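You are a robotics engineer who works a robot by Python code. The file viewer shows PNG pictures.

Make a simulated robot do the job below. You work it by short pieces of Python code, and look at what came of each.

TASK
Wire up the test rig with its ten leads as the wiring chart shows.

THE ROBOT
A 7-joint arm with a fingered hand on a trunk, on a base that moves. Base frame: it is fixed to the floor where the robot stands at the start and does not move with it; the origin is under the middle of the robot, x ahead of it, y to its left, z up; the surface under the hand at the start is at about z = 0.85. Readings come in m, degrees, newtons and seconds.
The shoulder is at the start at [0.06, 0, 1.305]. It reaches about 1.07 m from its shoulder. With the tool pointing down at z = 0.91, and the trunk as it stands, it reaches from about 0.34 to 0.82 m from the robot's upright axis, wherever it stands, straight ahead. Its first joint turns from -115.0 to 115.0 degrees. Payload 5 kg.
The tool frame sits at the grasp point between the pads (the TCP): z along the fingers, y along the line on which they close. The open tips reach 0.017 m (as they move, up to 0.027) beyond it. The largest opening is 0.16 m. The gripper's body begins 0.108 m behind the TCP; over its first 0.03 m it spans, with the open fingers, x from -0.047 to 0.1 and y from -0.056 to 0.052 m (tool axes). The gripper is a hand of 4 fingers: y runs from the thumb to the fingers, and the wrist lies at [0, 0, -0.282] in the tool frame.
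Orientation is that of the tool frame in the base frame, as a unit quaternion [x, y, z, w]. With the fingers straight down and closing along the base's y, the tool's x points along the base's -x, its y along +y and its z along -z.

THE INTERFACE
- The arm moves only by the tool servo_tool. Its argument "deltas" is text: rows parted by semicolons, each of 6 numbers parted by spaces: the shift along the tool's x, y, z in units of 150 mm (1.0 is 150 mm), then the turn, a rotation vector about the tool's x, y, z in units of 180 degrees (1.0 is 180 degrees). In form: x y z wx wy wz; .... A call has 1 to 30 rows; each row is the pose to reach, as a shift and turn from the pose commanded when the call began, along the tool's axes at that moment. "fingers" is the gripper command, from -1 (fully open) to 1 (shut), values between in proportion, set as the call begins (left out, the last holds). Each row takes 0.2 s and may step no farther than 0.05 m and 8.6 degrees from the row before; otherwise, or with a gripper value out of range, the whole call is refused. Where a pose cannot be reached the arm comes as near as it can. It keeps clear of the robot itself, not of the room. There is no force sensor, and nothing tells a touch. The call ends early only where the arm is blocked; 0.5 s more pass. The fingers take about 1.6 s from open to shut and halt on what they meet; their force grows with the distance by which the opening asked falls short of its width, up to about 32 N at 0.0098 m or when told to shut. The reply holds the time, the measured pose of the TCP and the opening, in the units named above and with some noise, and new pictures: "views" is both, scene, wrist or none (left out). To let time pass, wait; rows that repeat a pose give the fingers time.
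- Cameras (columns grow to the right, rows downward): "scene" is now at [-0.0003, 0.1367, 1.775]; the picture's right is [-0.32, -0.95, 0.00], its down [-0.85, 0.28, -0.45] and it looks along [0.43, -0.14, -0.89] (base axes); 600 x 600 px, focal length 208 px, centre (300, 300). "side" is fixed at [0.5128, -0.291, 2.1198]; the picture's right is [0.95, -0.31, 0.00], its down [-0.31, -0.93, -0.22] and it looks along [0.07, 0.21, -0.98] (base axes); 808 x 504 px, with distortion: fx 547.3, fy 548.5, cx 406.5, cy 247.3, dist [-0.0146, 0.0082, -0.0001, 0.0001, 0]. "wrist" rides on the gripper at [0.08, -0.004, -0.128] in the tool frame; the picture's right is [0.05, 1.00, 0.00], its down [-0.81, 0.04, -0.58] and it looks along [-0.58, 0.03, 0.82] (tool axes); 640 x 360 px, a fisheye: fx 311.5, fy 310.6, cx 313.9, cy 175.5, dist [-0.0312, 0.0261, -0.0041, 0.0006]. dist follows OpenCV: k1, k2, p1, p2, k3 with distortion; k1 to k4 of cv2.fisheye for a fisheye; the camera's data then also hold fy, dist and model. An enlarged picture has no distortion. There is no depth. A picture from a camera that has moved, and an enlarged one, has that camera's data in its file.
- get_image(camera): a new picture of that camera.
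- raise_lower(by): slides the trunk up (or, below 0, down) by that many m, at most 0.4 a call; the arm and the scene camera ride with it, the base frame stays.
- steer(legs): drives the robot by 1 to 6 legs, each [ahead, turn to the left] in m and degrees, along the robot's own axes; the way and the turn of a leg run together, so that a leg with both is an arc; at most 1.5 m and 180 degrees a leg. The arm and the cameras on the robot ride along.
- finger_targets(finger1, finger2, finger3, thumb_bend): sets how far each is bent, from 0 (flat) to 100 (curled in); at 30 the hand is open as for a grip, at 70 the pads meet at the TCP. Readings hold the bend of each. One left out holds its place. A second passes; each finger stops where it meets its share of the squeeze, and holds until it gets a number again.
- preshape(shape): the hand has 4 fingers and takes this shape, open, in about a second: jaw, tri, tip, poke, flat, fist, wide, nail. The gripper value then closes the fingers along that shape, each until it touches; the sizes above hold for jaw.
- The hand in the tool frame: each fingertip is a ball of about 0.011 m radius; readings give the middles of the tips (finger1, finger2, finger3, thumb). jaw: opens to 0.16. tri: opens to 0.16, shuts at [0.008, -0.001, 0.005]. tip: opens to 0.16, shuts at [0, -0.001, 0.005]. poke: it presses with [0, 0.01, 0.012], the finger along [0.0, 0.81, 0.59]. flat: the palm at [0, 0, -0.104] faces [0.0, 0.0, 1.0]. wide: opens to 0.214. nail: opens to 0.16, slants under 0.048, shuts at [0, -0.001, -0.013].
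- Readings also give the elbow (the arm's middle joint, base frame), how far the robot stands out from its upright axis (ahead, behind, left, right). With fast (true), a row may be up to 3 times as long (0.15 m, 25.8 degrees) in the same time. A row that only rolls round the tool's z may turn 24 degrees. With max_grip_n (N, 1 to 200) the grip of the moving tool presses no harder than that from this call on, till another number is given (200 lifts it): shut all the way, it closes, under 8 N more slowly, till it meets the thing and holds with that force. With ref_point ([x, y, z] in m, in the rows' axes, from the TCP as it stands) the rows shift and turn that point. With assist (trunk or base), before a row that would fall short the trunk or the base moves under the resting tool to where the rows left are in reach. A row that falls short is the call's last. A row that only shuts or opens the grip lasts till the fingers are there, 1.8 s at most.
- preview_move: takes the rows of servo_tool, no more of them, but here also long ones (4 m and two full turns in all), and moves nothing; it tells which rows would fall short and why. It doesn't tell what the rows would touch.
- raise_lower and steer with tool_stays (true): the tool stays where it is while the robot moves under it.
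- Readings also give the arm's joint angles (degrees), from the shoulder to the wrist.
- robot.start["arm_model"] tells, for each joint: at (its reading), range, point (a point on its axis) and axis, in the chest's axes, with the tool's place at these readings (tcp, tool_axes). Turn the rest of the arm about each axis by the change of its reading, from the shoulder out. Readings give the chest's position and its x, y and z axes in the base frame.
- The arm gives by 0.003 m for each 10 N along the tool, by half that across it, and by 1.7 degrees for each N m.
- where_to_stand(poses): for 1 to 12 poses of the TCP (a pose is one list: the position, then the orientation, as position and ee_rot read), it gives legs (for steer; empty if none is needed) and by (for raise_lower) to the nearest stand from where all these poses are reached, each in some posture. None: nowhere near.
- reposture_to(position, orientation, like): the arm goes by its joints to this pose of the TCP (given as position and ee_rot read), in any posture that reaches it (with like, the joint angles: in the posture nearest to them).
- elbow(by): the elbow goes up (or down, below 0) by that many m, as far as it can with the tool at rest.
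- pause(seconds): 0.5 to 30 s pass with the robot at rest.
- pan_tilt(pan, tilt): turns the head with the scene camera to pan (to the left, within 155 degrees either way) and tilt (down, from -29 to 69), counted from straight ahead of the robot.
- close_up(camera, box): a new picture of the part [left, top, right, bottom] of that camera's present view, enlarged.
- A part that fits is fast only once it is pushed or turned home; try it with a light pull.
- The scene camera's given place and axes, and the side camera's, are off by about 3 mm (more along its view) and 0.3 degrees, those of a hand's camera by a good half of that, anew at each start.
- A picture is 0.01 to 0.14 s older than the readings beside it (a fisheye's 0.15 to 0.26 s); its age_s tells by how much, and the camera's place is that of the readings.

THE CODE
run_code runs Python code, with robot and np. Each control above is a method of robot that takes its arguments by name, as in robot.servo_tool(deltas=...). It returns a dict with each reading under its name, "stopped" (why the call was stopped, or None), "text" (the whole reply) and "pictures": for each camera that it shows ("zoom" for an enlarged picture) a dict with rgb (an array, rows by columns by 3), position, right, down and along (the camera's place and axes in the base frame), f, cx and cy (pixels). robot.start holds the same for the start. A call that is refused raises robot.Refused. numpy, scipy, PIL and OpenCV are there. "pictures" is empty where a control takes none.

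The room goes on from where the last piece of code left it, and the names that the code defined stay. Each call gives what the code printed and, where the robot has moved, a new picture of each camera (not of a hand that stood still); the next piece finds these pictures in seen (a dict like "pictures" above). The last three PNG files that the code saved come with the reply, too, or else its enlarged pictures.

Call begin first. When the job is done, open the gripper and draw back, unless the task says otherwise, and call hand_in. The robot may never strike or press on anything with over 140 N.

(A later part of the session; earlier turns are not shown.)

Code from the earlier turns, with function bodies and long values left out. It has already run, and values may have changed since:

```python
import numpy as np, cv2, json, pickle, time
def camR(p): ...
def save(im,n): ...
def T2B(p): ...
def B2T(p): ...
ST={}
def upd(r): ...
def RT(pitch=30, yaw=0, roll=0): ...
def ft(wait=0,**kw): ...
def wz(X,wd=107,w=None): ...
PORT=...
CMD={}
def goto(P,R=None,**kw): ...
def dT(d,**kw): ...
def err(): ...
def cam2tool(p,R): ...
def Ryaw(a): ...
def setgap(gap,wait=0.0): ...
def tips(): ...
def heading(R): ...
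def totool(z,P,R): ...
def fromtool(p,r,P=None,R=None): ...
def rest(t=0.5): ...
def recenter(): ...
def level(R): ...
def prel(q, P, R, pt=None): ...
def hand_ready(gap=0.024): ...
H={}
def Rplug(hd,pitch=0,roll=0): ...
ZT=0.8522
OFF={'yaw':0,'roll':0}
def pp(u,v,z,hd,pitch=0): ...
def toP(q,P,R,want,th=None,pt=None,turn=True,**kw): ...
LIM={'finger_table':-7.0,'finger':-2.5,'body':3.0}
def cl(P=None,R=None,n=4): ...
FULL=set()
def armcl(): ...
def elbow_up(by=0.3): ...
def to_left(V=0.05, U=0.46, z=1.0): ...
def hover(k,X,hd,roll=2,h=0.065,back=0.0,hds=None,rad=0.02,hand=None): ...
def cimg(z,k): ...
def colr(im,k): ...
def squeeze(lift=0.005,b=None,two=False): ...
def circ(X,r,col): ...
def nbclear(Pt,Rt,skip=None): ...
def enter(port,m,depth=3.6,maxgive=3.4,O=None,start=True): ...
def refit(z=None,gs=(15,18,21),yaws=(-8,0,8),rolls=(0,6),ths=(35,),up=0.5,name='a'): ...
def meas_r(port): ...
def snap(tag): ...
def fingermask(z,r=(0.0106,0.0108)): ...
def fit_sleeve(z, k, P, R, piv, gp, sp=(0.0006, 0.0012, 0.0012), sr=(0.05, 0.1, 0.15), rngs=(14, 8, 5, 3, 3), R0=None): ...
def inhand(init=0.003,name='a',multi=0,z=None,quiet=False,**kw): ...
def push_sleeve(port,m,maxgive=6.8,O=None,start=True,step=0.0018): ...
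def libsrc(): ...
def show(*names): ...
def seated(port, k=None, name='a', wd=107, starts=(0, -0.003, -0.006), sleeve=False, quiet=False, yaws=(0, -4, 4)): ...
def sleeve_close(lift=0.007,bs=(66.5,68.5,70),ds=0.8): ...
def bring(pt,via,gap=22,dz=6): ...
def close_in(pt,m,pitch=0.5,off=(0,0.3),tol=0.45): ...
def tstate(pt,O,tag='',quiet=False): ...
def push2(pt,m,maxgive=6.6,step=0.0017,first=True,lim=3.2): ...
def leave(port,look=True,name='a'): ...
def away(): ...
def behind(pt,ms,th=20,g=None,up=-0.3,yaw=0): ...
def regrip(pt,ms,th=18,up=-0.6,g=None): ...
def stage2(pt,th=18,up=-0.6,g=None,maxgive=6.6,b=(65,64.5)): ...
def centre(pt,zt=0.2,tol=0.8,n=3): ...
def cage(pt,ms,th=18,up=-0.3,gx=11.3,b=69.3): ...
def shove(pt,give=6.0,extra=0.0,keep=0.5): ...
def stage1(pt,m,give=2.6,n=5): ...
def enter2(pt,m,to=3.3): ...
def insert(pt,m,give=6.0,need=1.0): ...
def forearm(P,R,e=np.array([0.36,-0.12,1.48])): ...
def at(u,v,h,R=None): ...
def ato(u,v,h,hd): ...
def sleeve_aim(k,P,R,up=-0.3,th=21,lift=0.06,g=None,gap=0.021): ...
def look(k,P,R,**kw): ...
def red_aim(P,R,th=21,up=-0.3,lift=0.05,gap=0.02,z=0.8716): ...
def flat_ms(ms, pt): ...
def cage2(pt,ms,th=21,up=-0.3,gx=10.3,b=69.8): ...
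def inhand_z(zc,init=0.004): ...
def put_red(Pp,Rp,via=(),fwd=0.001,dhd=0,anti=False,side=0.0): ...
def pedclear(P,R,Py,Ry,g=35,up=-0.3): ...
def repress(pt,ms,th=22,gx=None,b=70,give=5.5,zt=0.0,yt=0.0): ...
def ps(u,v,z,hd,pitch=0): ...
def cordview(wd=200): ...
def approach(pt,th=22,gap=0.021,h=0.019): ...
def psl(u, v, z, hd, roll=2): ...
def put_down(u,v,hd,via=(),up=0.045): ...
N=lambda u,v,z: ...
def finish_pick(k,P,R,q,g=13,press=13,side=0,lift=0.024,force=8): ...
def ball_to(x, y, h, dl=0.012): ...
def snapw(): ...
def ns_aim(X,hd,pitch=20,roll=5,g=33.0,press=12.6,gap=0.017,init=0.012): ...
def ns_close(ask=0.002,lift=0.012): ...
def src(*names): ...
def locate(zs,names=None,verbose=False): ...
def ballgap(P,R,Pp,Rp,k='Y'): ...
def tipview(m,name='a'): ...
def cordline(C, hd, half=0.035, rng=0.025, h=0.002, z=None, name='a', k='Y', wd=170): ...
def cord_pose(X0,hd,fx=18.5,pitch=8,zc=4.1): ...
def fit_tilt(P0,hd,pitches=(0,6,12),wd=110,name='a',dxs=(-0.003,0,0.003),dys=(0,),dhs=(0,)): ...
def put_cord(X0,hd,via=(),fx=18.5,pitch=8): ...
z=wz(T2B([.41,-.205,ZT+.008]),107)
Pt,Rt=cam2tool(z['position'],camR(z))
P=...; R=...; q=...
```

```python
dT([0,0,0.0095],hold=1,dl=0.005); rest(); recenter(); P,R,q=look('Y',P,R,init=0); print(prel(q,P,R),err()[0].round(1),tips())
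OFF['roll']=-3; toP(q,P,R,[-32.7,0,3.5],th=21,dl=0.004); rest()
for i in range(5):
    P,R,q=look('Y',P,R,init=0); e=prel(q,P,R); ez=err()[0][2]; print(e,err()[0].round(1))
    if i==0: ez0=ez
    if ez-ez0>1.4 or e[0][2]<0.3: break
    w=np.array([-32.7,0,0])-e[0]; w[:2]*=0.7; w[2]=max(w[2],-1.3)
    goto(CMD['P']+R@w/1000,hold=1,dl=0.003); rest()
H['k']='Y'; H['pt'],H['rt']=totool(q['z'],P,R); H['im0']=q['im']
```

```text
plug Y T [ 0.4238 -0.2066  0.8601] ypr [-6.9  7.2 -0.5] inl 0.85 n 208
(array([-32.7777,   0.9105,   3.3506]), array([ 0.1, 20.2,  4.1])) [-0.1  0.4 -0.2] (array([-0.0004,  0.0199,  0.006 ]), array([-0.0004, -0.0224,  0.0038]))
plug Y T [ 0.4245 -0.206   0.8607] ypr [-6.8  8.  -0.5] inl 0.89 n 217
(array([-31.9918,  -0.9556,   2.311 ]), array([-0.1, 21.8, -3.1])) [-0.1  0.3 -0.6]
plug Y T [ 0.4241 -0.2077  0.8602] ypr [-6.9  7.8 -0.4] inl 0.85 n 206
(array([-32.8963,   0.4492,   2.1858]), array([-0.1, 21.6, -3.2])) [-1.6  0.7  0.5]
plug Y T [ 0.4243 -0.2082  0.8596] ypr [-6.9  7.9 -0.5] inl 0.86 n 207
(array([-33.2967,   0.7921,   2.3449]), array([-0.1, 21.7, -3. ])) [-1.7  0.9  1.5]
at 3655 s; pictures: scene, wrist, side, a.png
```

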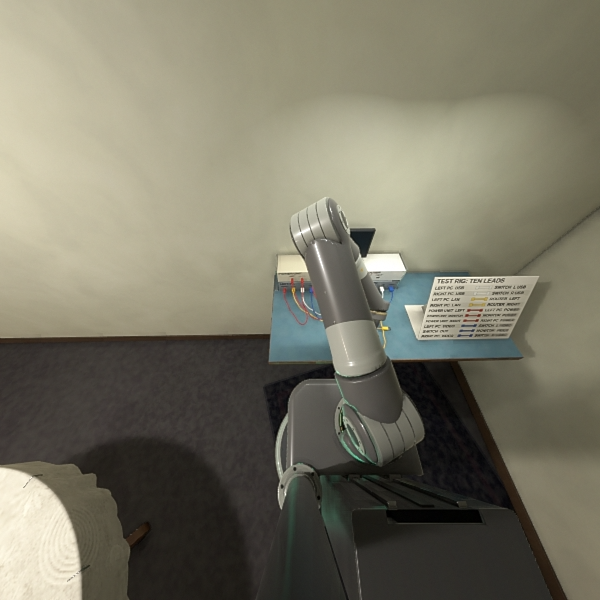

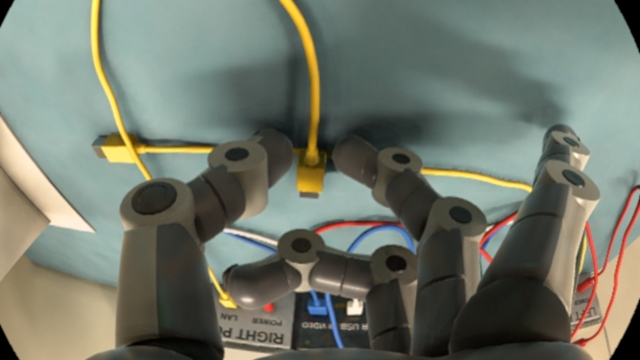

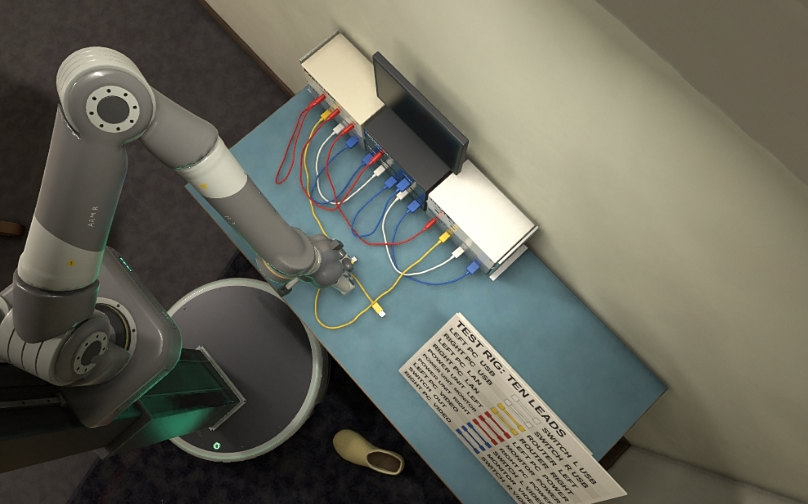

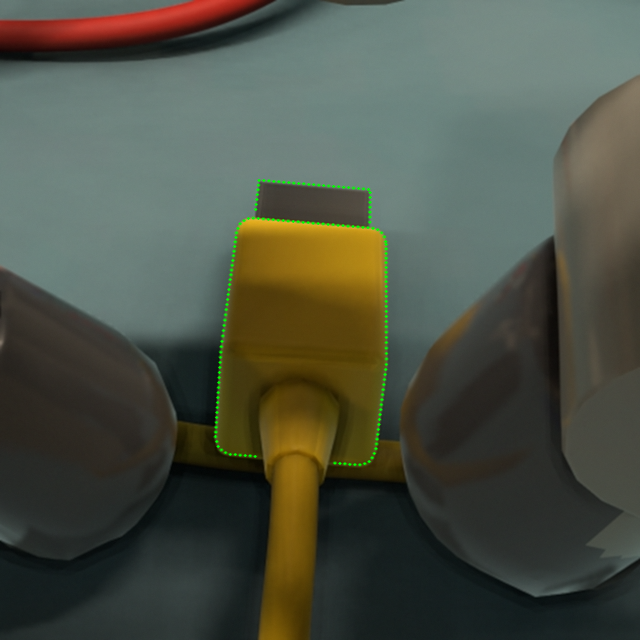

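```python
dT([0,0,0.004],hold=1,dl=0.005); rest(); recenter(); P,R,q=look('Y',P,R,init=0)
OFF['roll']=0; toP(q,P,R,[-33.6,0,3.2],th=21,dl=0.004); rest(); ft(0.5,finger2=66.5,thumb_bend=66.5); ft(0.5,finger2=67.6,thumb_bend=67.6); rest(); print(tips())
for i in range(5):
    P,R,q=look('Y',P,R,init=0); e=prel(q,P,R); ez=err()[0][2]; print(e,err()[0].round(1))
    if i==0: ez0=ez
    if ez-ez0>1.2 or e[0][2]<0.3: break
    w=np.array([-33.0,0,0])-e[0]; w[:2]*=0.7; w[2]=max(w[2],-1.1)
    goto(CMD['P']+R@w/1000,hold=1,dl=0.003); rest()
H['k']='Y'; H['pt'],H['rt']=totool(q['z'],P,R); H['im0']=q['im']; print(tips())
```

```text
plug Y T [ 0.4242 -0.2075  0.8595] ypr [-6.9  7.9 -0.6] inl 0.86 n 210
(array([-0.0001,  0.0171,  0.0071]), array([ 0.0002, -0.0189,  0.004 ]))
plug Y T [ 0.4234 -0.2072  0.86  ] ypr [-6.9  7.5 -0.8] inl 0.78 n 190
(array([-33.6957,  -0.4992,   3.923 ]), array([ 0. , 20.6,  0.5])) [-0.3  0.9  1.1]
plug Y T [ 0.4243 -0.2069  0.8595] ypr [-6.9  7.5 -0.5] inl 0.76 n 186
(array([-32.8157,   0.143 ,   2.5203]), array([ 0.1, 20.6,  0.2])) [0.3 0.9 1.1]
plug Y T [ 0.4233 -0.2074  0.8596] ypr [-7.   7.5 -0.4] inl 0.77 n 187
(array([-32.7378,   0.2451,   1.6152]), array([ 0.1, 20.7,  0.2])) [0.3 0.3 0.6]
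plug Y T [ 0.4242 -0.2063  0.8598] ypr [-6.9  7.3 -0.4] inl 0.72 n 175
(array([-33.6027,   0.1104,   1.8612]), array([ 0.1, 20.4, -0. ])) [-1.3  1.4  0.7]
plug Y T [ 0.425  -0.2051  0.8592] ypr [-6.8  7.4 -0.3] inl 0.74 n 180
(array([-33.7923,  -0.4188,   2.417 ]), array([-0.1, 20.5, -0.1])) [-1.3  1.8  2.3]
(array([-0.0003,  0.0155,  0.0052]), array([ 0.0008, -0.023 ,  0.0012]))
at 3667 s; pictures: scene, wrist, side, a.png
```

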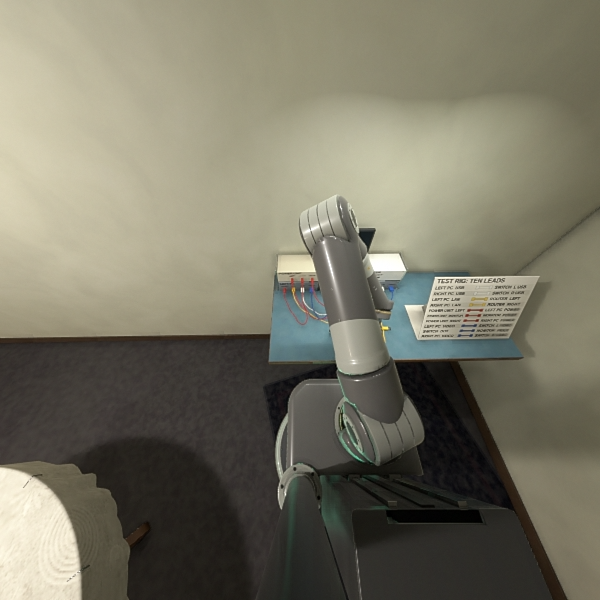

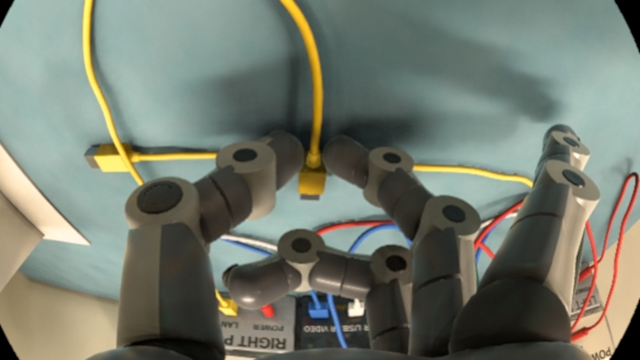

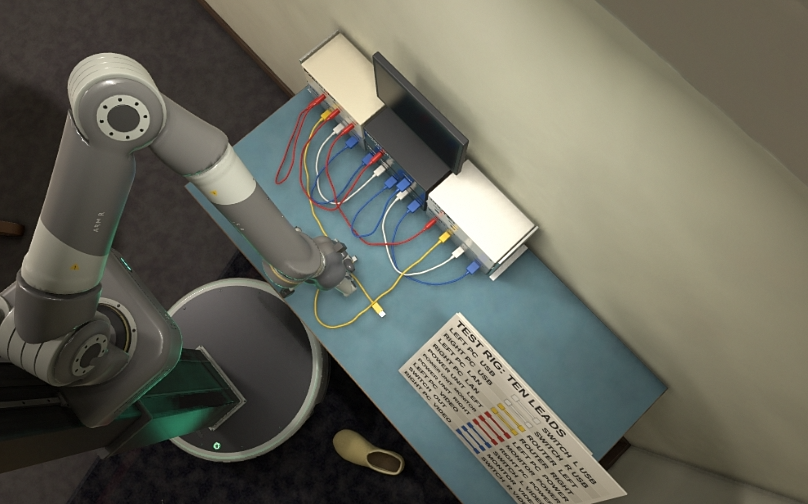

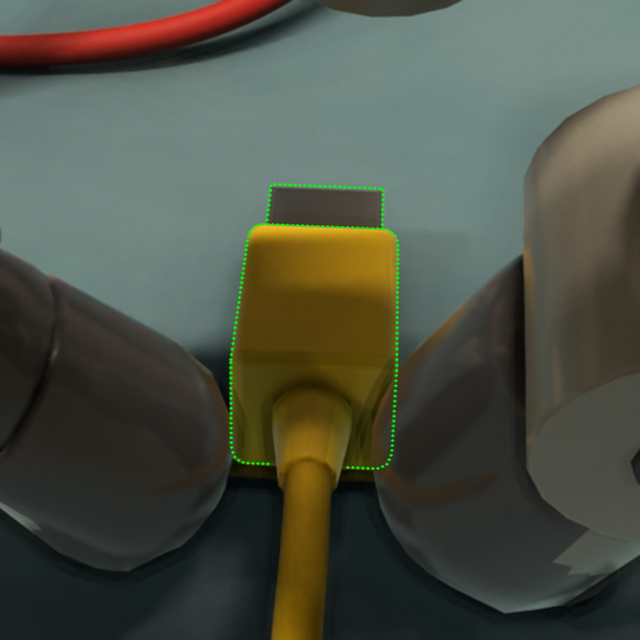

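```python
dT([0,0,0.0017],hold=1,dl=0.003); rest(); P,R,q=look('Y',P,R,init=0); print(prel(q,P,R),err()[0].round(1),tips())
H['pt'],H['rt']=totool(q['z'],P,R); H['im0']=q['im']
q=sleeve_close(bs=(68.5,70),ds=.8,lift=0.006)
for i in range(3):
    upd(robot.pause(seconds=3)); a,c=tips(); print('d %.1f'%(np.linalg.norm(a-c)*1000),(a*1000).round(1),(c*1000).round(1),ST['bend'])
im=q['im']; q=inhand(multi=1); save(np.hstack([H['im0'],im,q['im']]),'a')
```

```text
plug Y T [ 0.4262 -0.2054  0.8596] ypr [-8.2  9.3 -0.6] inl 0.75 n 181
(array([-32.9167,  -1.533 ,   0.6039]), array([ 1.3, 22.5,  0.1])) [1.8 1.3 1.9] (array([0.0005, 0.0173, 0.0061]), array([-0.0002, -0.02  ,  0.0038]))
d 26.2 21.5 [0.3 7.4 5.8] [ -0.7 -14.1   6.1]
   in hand [-33.6   0.8   1.5] [-0.3 25.2 -4.8] inl 0.90 sc 158 n 124 T [ 0.4252 -0.2068  0.8615] [-6.4 12.1  4.7]
d 20.5 [-0.4  6.   4.2] [ -0.2 -14.4   6.2] [0.0, 72.0, 100.0, 37.0]
d 20.5 [-0.4  6.   4.2] [ -0.2 -14.4   6.2] [0.0, 72.0, 100.0, 37.0]
d 20.5 [-0.4  6.   4.2] [ -0.2 -14.4   6.2] [0.0, 72.0, 100.0, 36.0]
   in hand [-33.5   2.1   1. ] [-1.1 26.2 -5.5] inl 0.88 sc 151 n 113 T [ 0.4249 -0.2077  0.8611] [-5.6 13.   5.6]
at 3684 s; pictures: scene, wrist, side, a.png
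```

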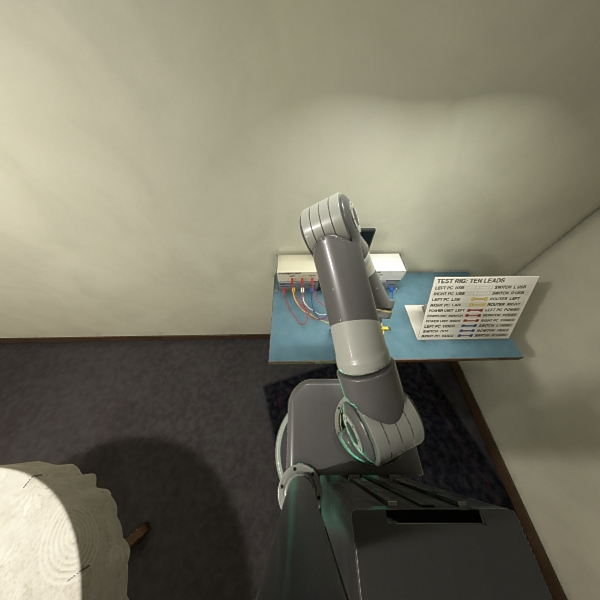

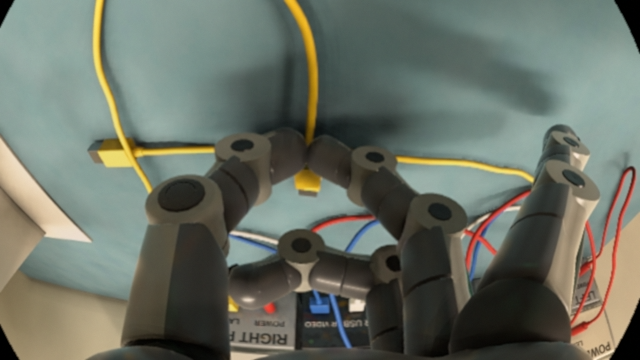

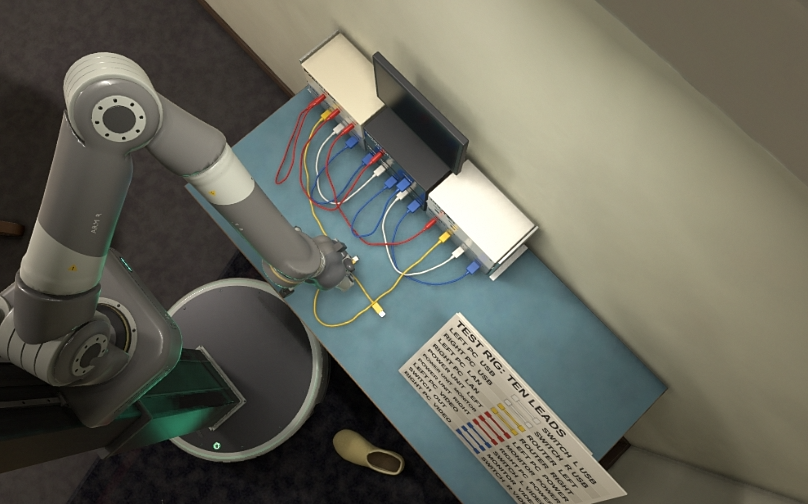

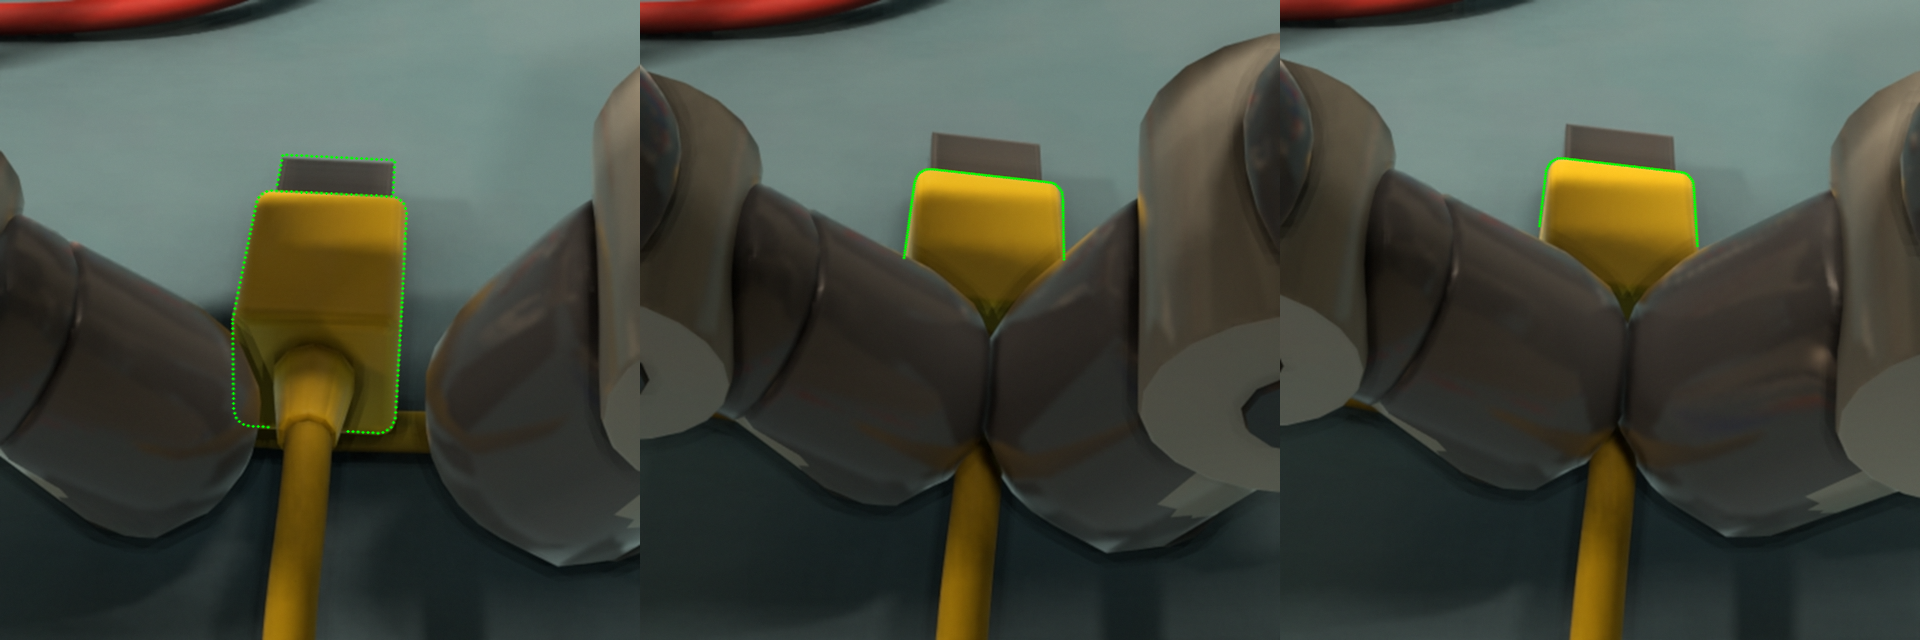

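```python
H['sleeve']=0; dT([0,0,0.004],hold=1); setgap(0.021,0.5); dT([0,0,0.03],dl=0.01); hand_ready(0.021); rest(); recenter()
P,R,q=fit_tilt(T2B([.425,-.207,.86]),-6,dys=(-0.002,0,0.002))
# where the supporting cord lies, left and right of the plug
X0,nrm=cordline(B2T(P-R[:,0]*0.02),heading(R),name='b',z=q['z'],half=0.025,rng=0.012); print('fx',(B2T(P)[:2]-X0)@B2T(Ryaw(heading(R))[:,0])[:2]*1000)
```

```text
hand [0.0, 65.0, 100.0, 65.0] (array([0.    , 0.0209, 0.0059]), array([ 0.0001, -0.0233,  0.004 ]))
tilted [ 0.4254 -0.2092  0.8595] [-11.   11.1  -1.3] inl 0.97 pinch height 13.6
cord at [ 0.4035 -0.2049] normal -7.8 n 68 width 5.1
fx 22.401999295815987
at 3696 s; pictures: scene, wrist, side, a.png, b.png
```

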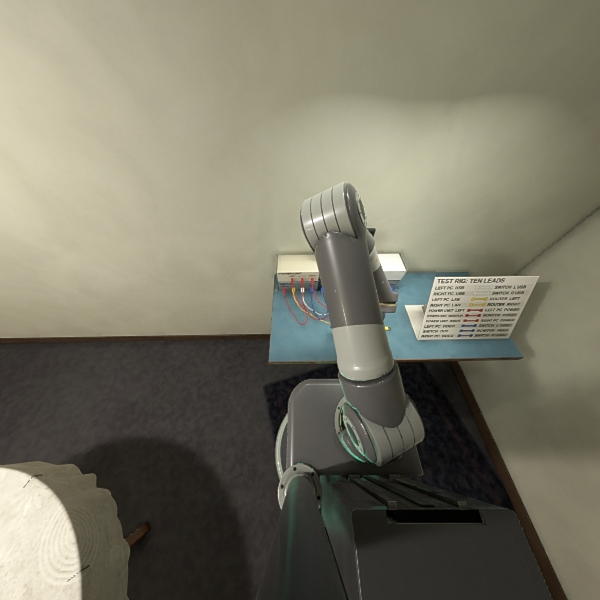

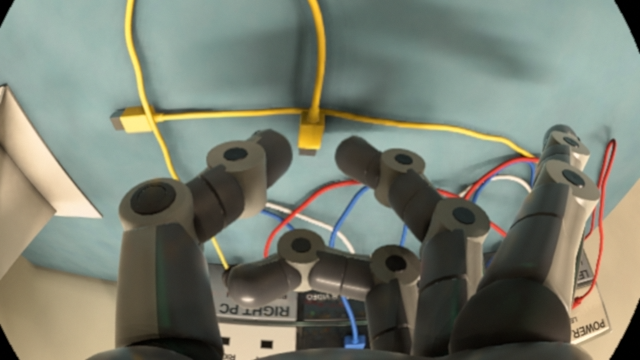

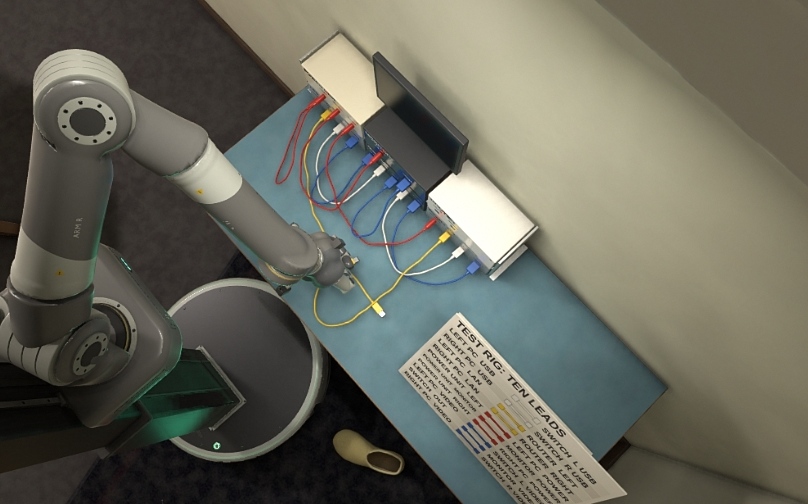

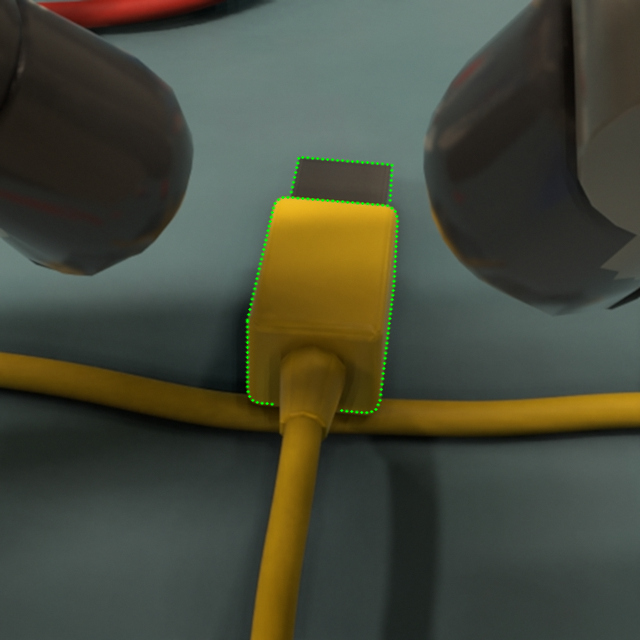

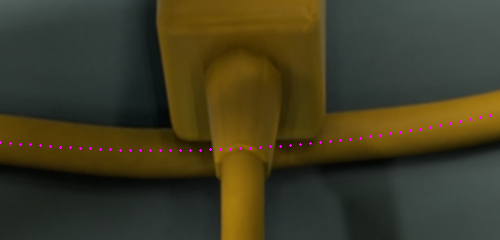

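```python
open('lib74.py','w').write('''
def low_aim(P,R,th=20,g=32.8,up=0.0):
    OFF['yaw']=OFF['roll']=0; H['sleeve']=0; recenter()
    P,R,q=look('Y',P,R,init=0.004,sig=(0.003,0.003,0.002,0.05,0.1,0.1))
    toP(q,P,level(R),[-g,0,10],th=th,dl=0.012); rest(); P,R,q=look('Y',P,R,init=0)
    toP(q,P,level(R),[-g,0,3.5],th=th,dl=0.005); rest()
    for i in range(6):
        P,R,q=look('Y',P,R,init=0); e=prel(q,P,R); ez=err()[0][2]; print('   ',e[0].round(1),e[1],err()[0].round(1))
        if i==0: ez0=ez
        if ez-ez0>1.6 or (e[0][2]<up+0.4 and np.abs(e[0][:2]-[-g,0]).max()<0.9) or i==5: break
        w=np.array([-g,0,up])-e[0]; w[:2]*=0.7; w[2]=np.clip(w[2],-1.6,1.6)
        goto(CMD['P']+R@w/1000,hold=1,dl=0.003); rest()
    H['k']='Y'; H['pt'],H['rt']=totool(q['z'],P,R); H['im0']=q['im']; print(tips()); return P,R,q
''')
exec(open('lib74.py').read()); P,R,q=low_aim(P,R)
```

```text
plug Y T [ 0.4255 -0.2093  0.8594] ypr [-11.   11.1  -1.2] inl 0.97 n 247
plug Y T [ 0.4246 -0.2091  0.8593] ypr [-11.   11.   -1.4] inl 0.98 n 246
plug Y T [ 0.4242 -0.2096  0.8595] ypr [-11.1  11.   -1.4] inl 0.99 n 244
    [-32.2   0.3   3.3] [ 0.2 20.   1.5] [-1.   0.5  0.3]
plug Y T [ 0.4247 -0.21    0.8585] ypr [-11.2  10.9  -1.5] inl 0.99 n 243
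    [-32.8   0.1   1.1] [ 0.2 19.9  1.5] [-1.   0.1  0.6]
plug Y T [ 0.4256 -0.2097  0.8592] ypr [-11.2  10.8  -1.5] inl 0.98 n 239
    [-33.1   0.2   0.6] [ 0.2 19.9  1.4] [-1.1  0.2  1. ]
plug Y T [ 0.4255 -0.2097  0.8596] ypr [-11.2  10.8  -1.4] inl 0.98 n 239
    [-32.7  -0.3  -0.1] [ 0.2 19.9  1.3] [-1.4 -0.5  0.6]
(array([0.    , 0.0209, 0.0059]), array([ 0.0001, -0.0233,  0.004 ]))
at 3703 s; pictures: scene, wrist, side, a.png
```

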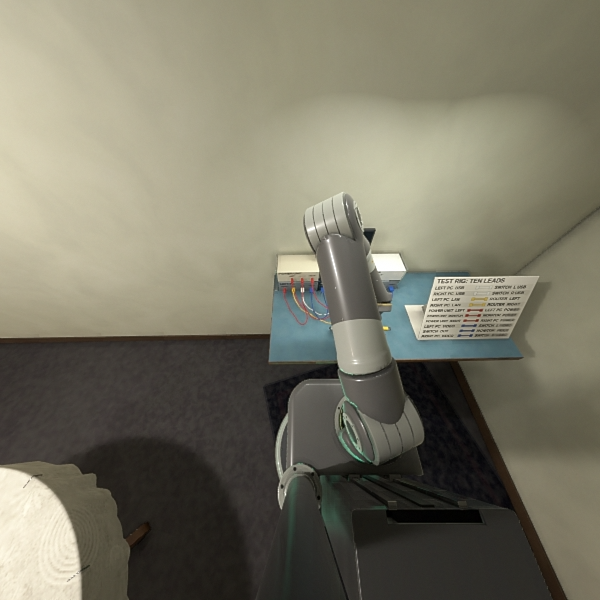

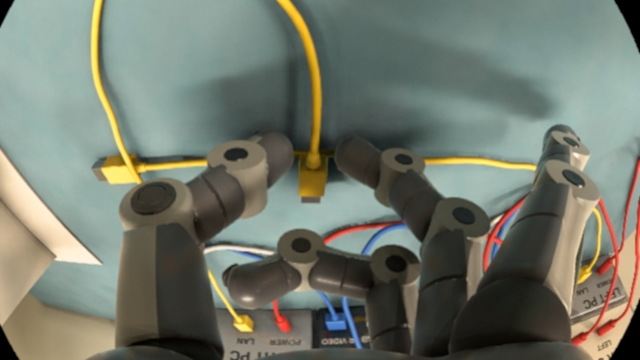

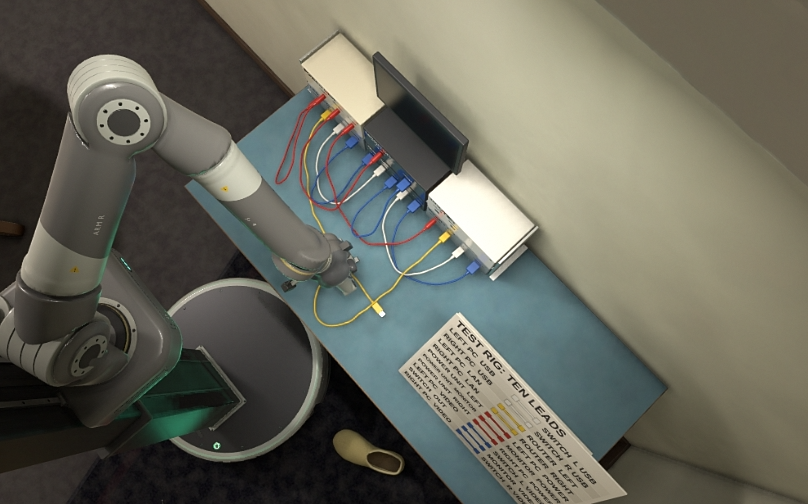

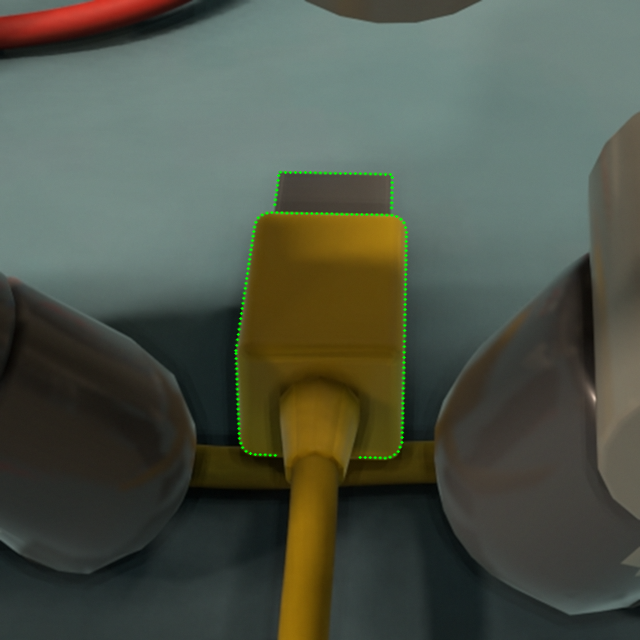

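```python
q=sleeve_close(ds=.8,lift=0.007)
upd(robot.pause(seconds=2)); a,c=tips(); print('d %.1f'%(np.linalg.norm(a-c)*1000),(a*1000).round(1),(c*1000).round(1),ST['bend'])
```

```text
d 23.7 25.4 [-0.6 12.3  6.7] [ -0.2 -12.9   3.5]
   in hand [-33.6  -0.8   0.7] [-1.  20.9  1.5] inl 0.96 sc 190 n 161 T [ 0.4269 -0.2087  0.8654] [-9.9 11.9 -1.3]
d 25.4 [-0.6 12.3  6.7] [ -0.2 -12.9   3.5] [0.0, 69.0, 100.0, 70.0]
at 3711 s; pictures: scene, wrist, side, a.png
```

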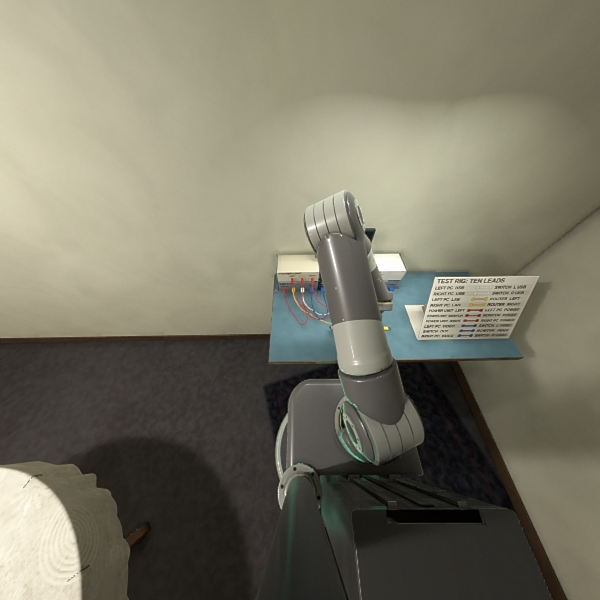

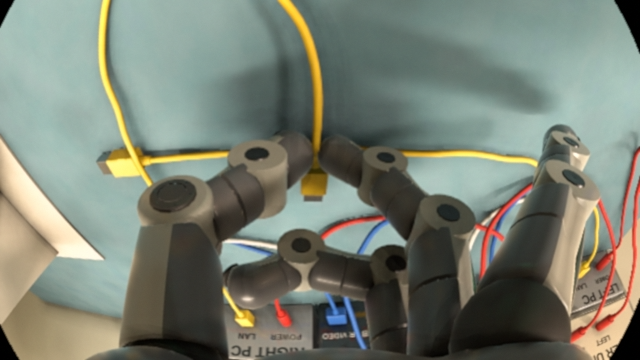

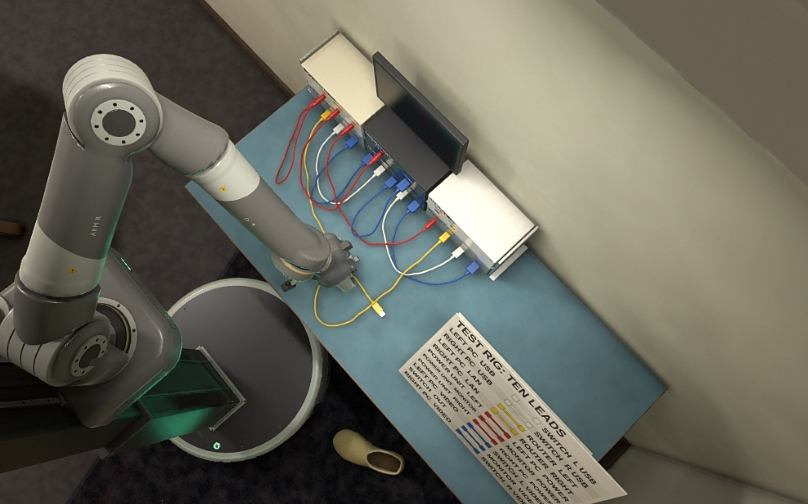

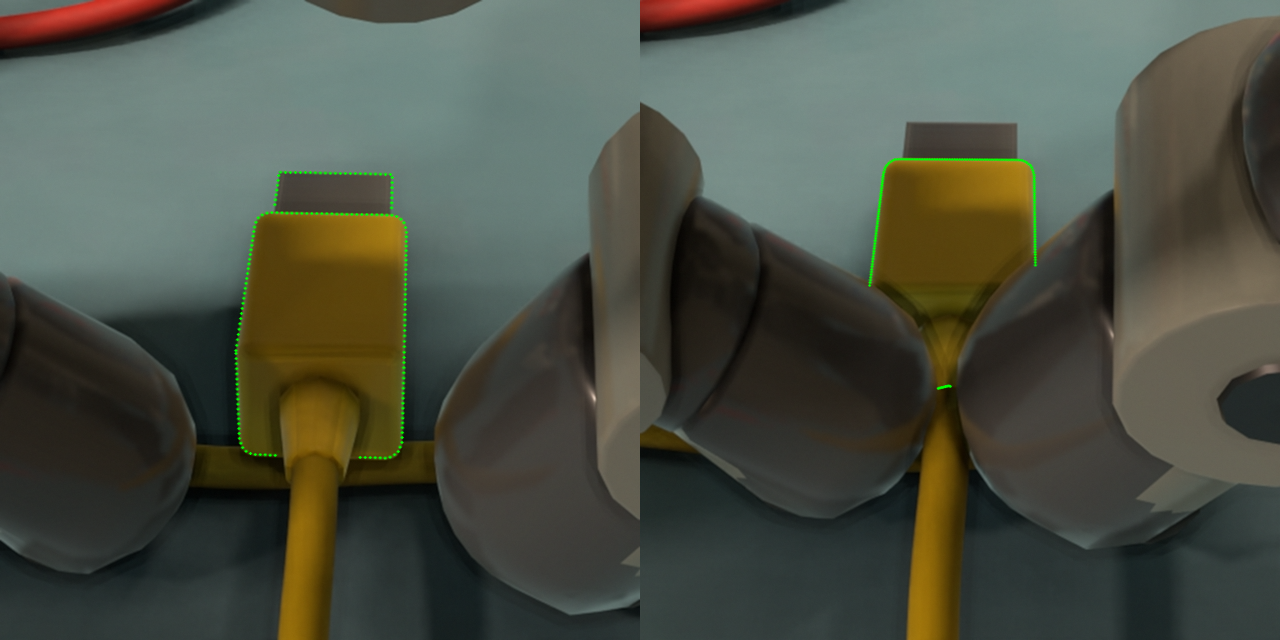

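```python
print(PORT['RT_RIGHT'],PORT['RT_LEFT']); pt='RT_RIGHT'
dT([0,0,0.015],dl=0.008); 
m=bring(pt,[pp(.435,-.225,.915,-10),pp(.465,-.29,.955,-8),pp(.53,-.317,.968,0)]); print(cl(n=4),nbclear(m['Pt'],m['Rt'],pt))
```

```text
(-0.3226, 1, 'Y') (-0.2724, 1, 'Y')
('elbow', [0.31, -0.06, 1.48], 'chart', 131, 'mon', 185)
RT_RIGHT tip [-23.7  -0.1   6. ] sh [-36.7   0.    6.2] ypr [-0.7  0.9  1. ] | hand [-33.6  -0.8   0.6] [-0.3 22.1  0.4] inl 0.97 n 40 e 1.9
[(46.3, 'f3', 'rig'), (57.6, 'f2', 'rig'), (58.6, 'th', 'rig'), (87.2, 'palm', 'chart')] [(np.float64(60.8), 'f1', 'MON_VIDEO'), (np.float64(77.7), 'f2', 'RPC_LAN'), (np.float64(81.7), 'th', 'RPC_LAN')]
at 3716 s; pictures: scene, wrist, side, a.png
```

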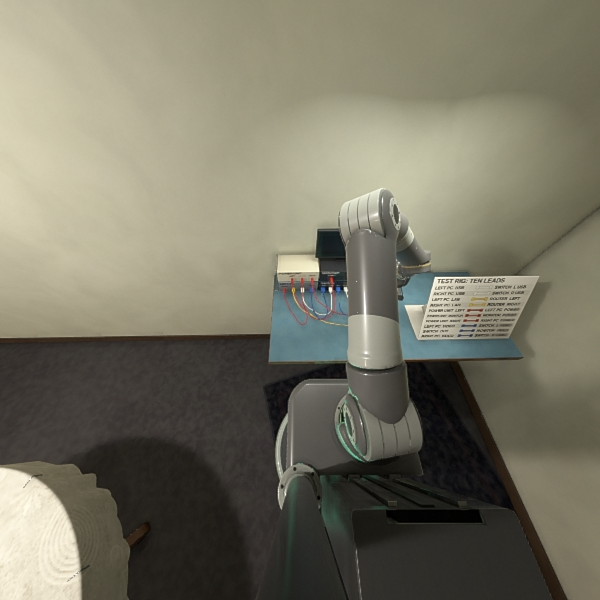

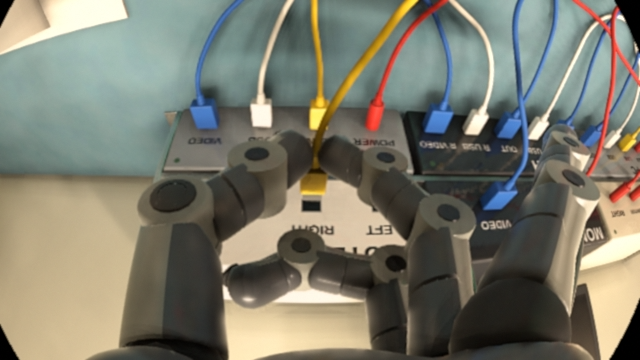

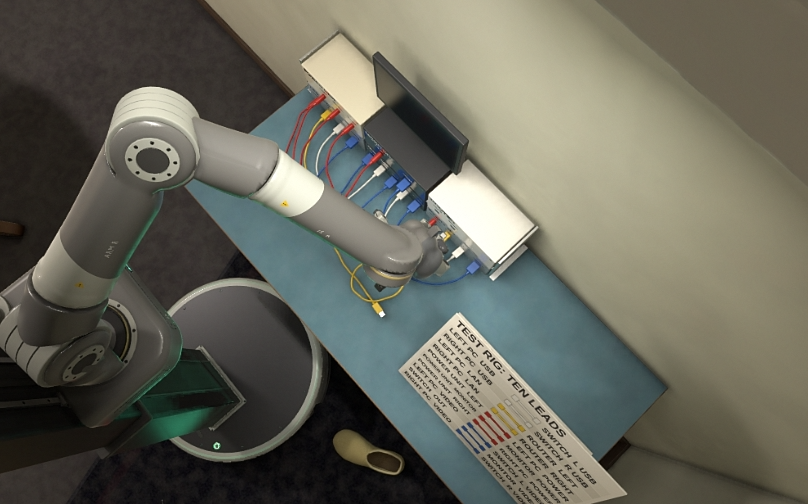

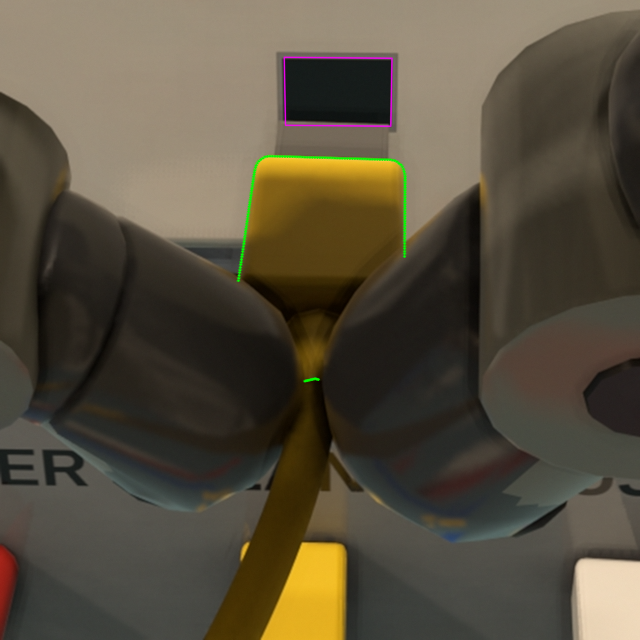

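```python
m=close_in(pt,m); save(m['im'],'a'); tipview(m,'b'); print(tips())
```

```text
RT_RIGHT tip [-8.7  0.2  0.5] sh [-21.7   0.1   0.5] ypr [0.4 0.1 0.2] | hand [-33.6  -0.7   0.6] [-0.5 22.1  0.4] inl 0.96 n 36 e 1.9
lineup 7 [[-1.3, 0.2, 0.5], [-4.4, 0.2, 0.3], [-2.9, 0.3, -0.3]] [ 0.1  0.7 -0.1]
[(np.float64(40.5), 'f1', 'MON_VIDEO'), (np.float64(64.1), 'f2', 'RPC_LAN'), (np.float64(68.0), 'th', 'RPC_LAN')]
(array([-0.0006,  0.0123,  0.0067]), array([-0.0002, -0.0129,  0.0035]))
at 3725 s; pictures: scene, wrist, side, a.png, b.png
```

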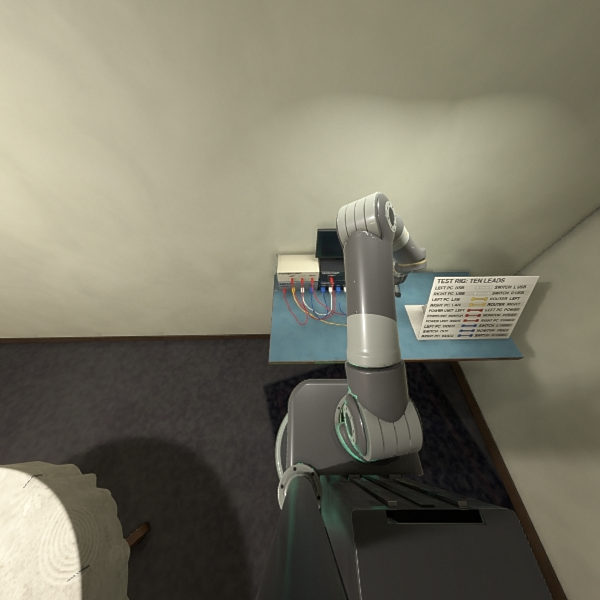

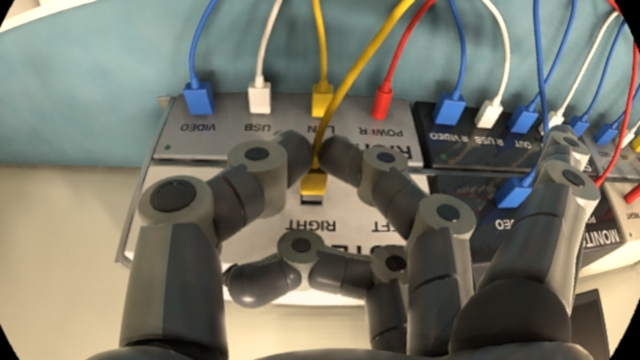

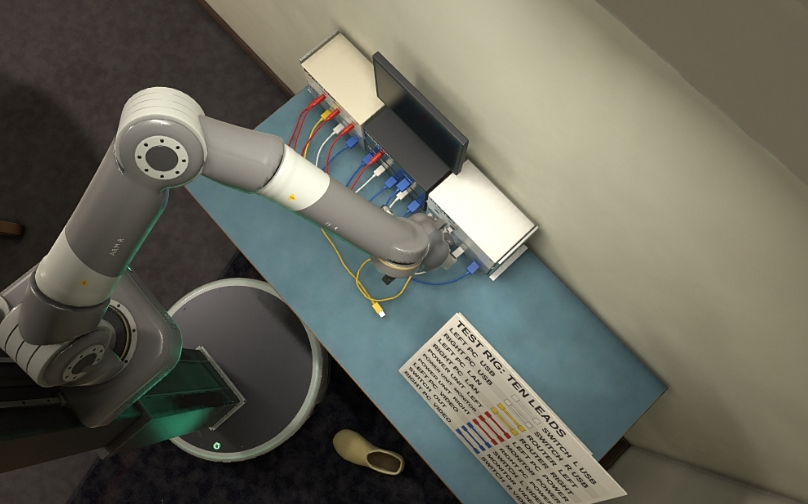

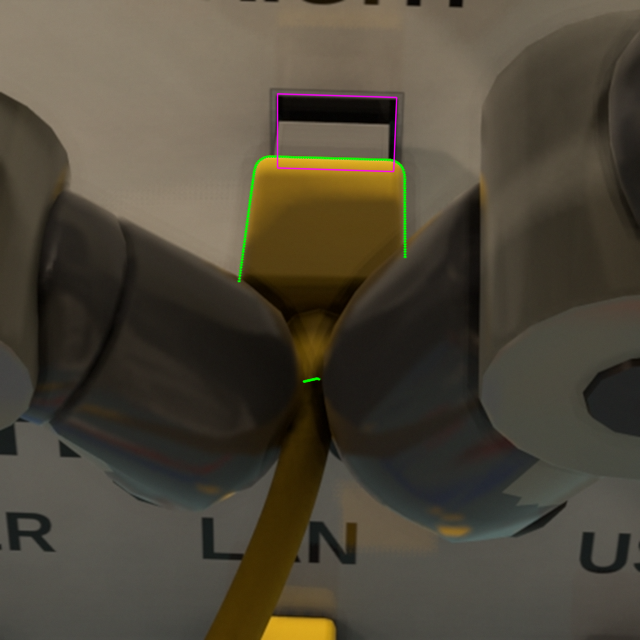

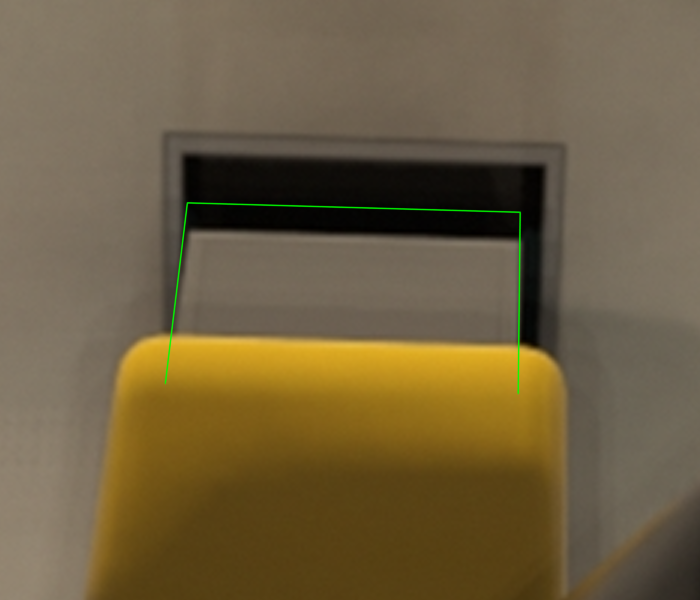

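```python
ok=insert(pt,m); print(ok,cl(n=3))
```

```text
start pinch [-49.5  -0.5   1.2] mid [-49.1   0.1   1.2] give [-0.2  0.2 -0.3] tips [12.3  6.7] [-12.9   3.5]
entered pinch [-44.3   0.2   0.8] mid [-43.9   0.9   0.8] give [-1.   0.9 -0.7] tips [12.3  6.7] [-12.9   3.5]
depth 2.3
before pinch [-44.3   0.2   0.7] mid [-43.9   0.9   0.8] give [-1.   0.9 -0.7] tips [12.3  6.7] [-12.9   3.5]
after 16.4 pinch [-33.9  -0.3   2.4] mid [-33.6  -0.1   0.5] give [-0.5  0.5  0.9] tips [11.2  8.3] [-12.9   5.4]
True [(9.8, 'f3', 'rig'), (21.6, 'f2', 'rig'), (22.4, 'th', 'rig')]
at 3728 s; pictures: scene, wrist, side, a.png
```

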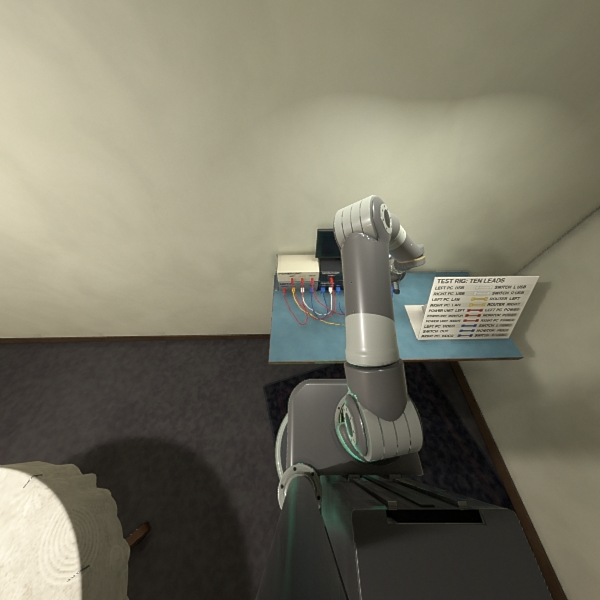

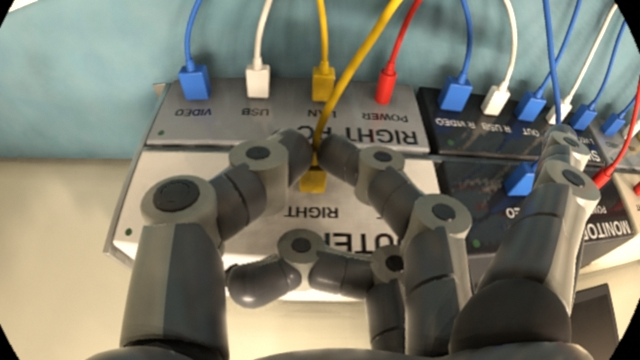

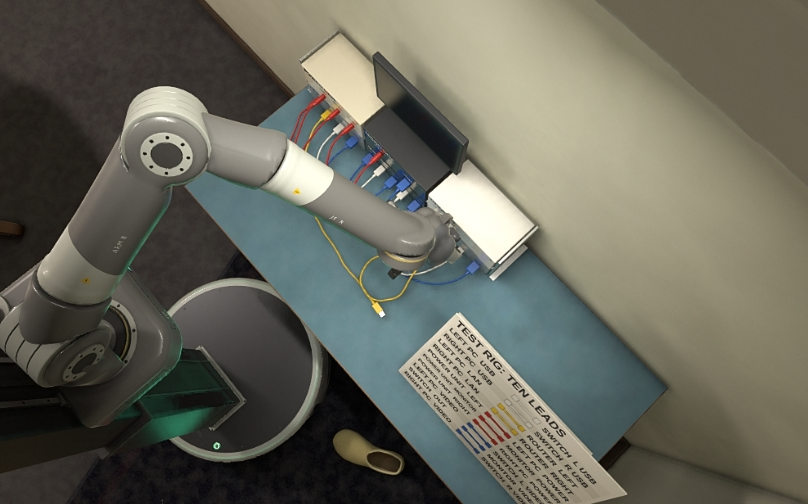

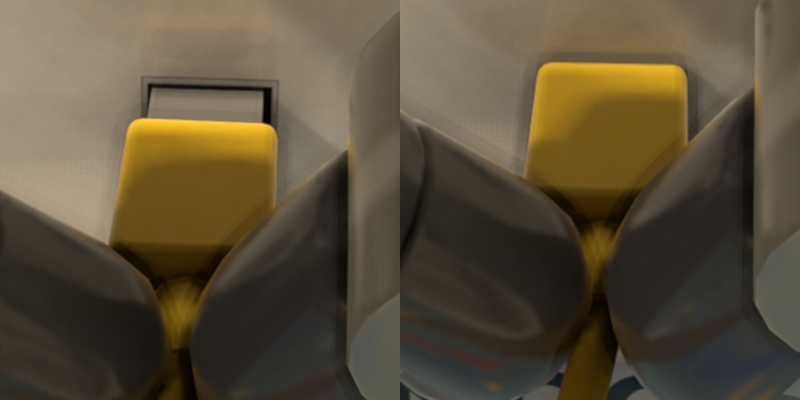

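```python
FULL.add(pt); setgap(0.013,0.5); H['sleeve']=0; setgap(0.021,0.5); rest(); ms=seated(pt,starts=(0,-0.002))
```

```text
RT_RIGHT shoulder [ 0.2  0.2 -0. ] [ 0.1 -1.6 -0.7] hand [-33.7  -0.2   2.7  -0.5  19.9   0.9] inl 0.78
at 3731 s; pictures: scene, wrist, side, a.png
```

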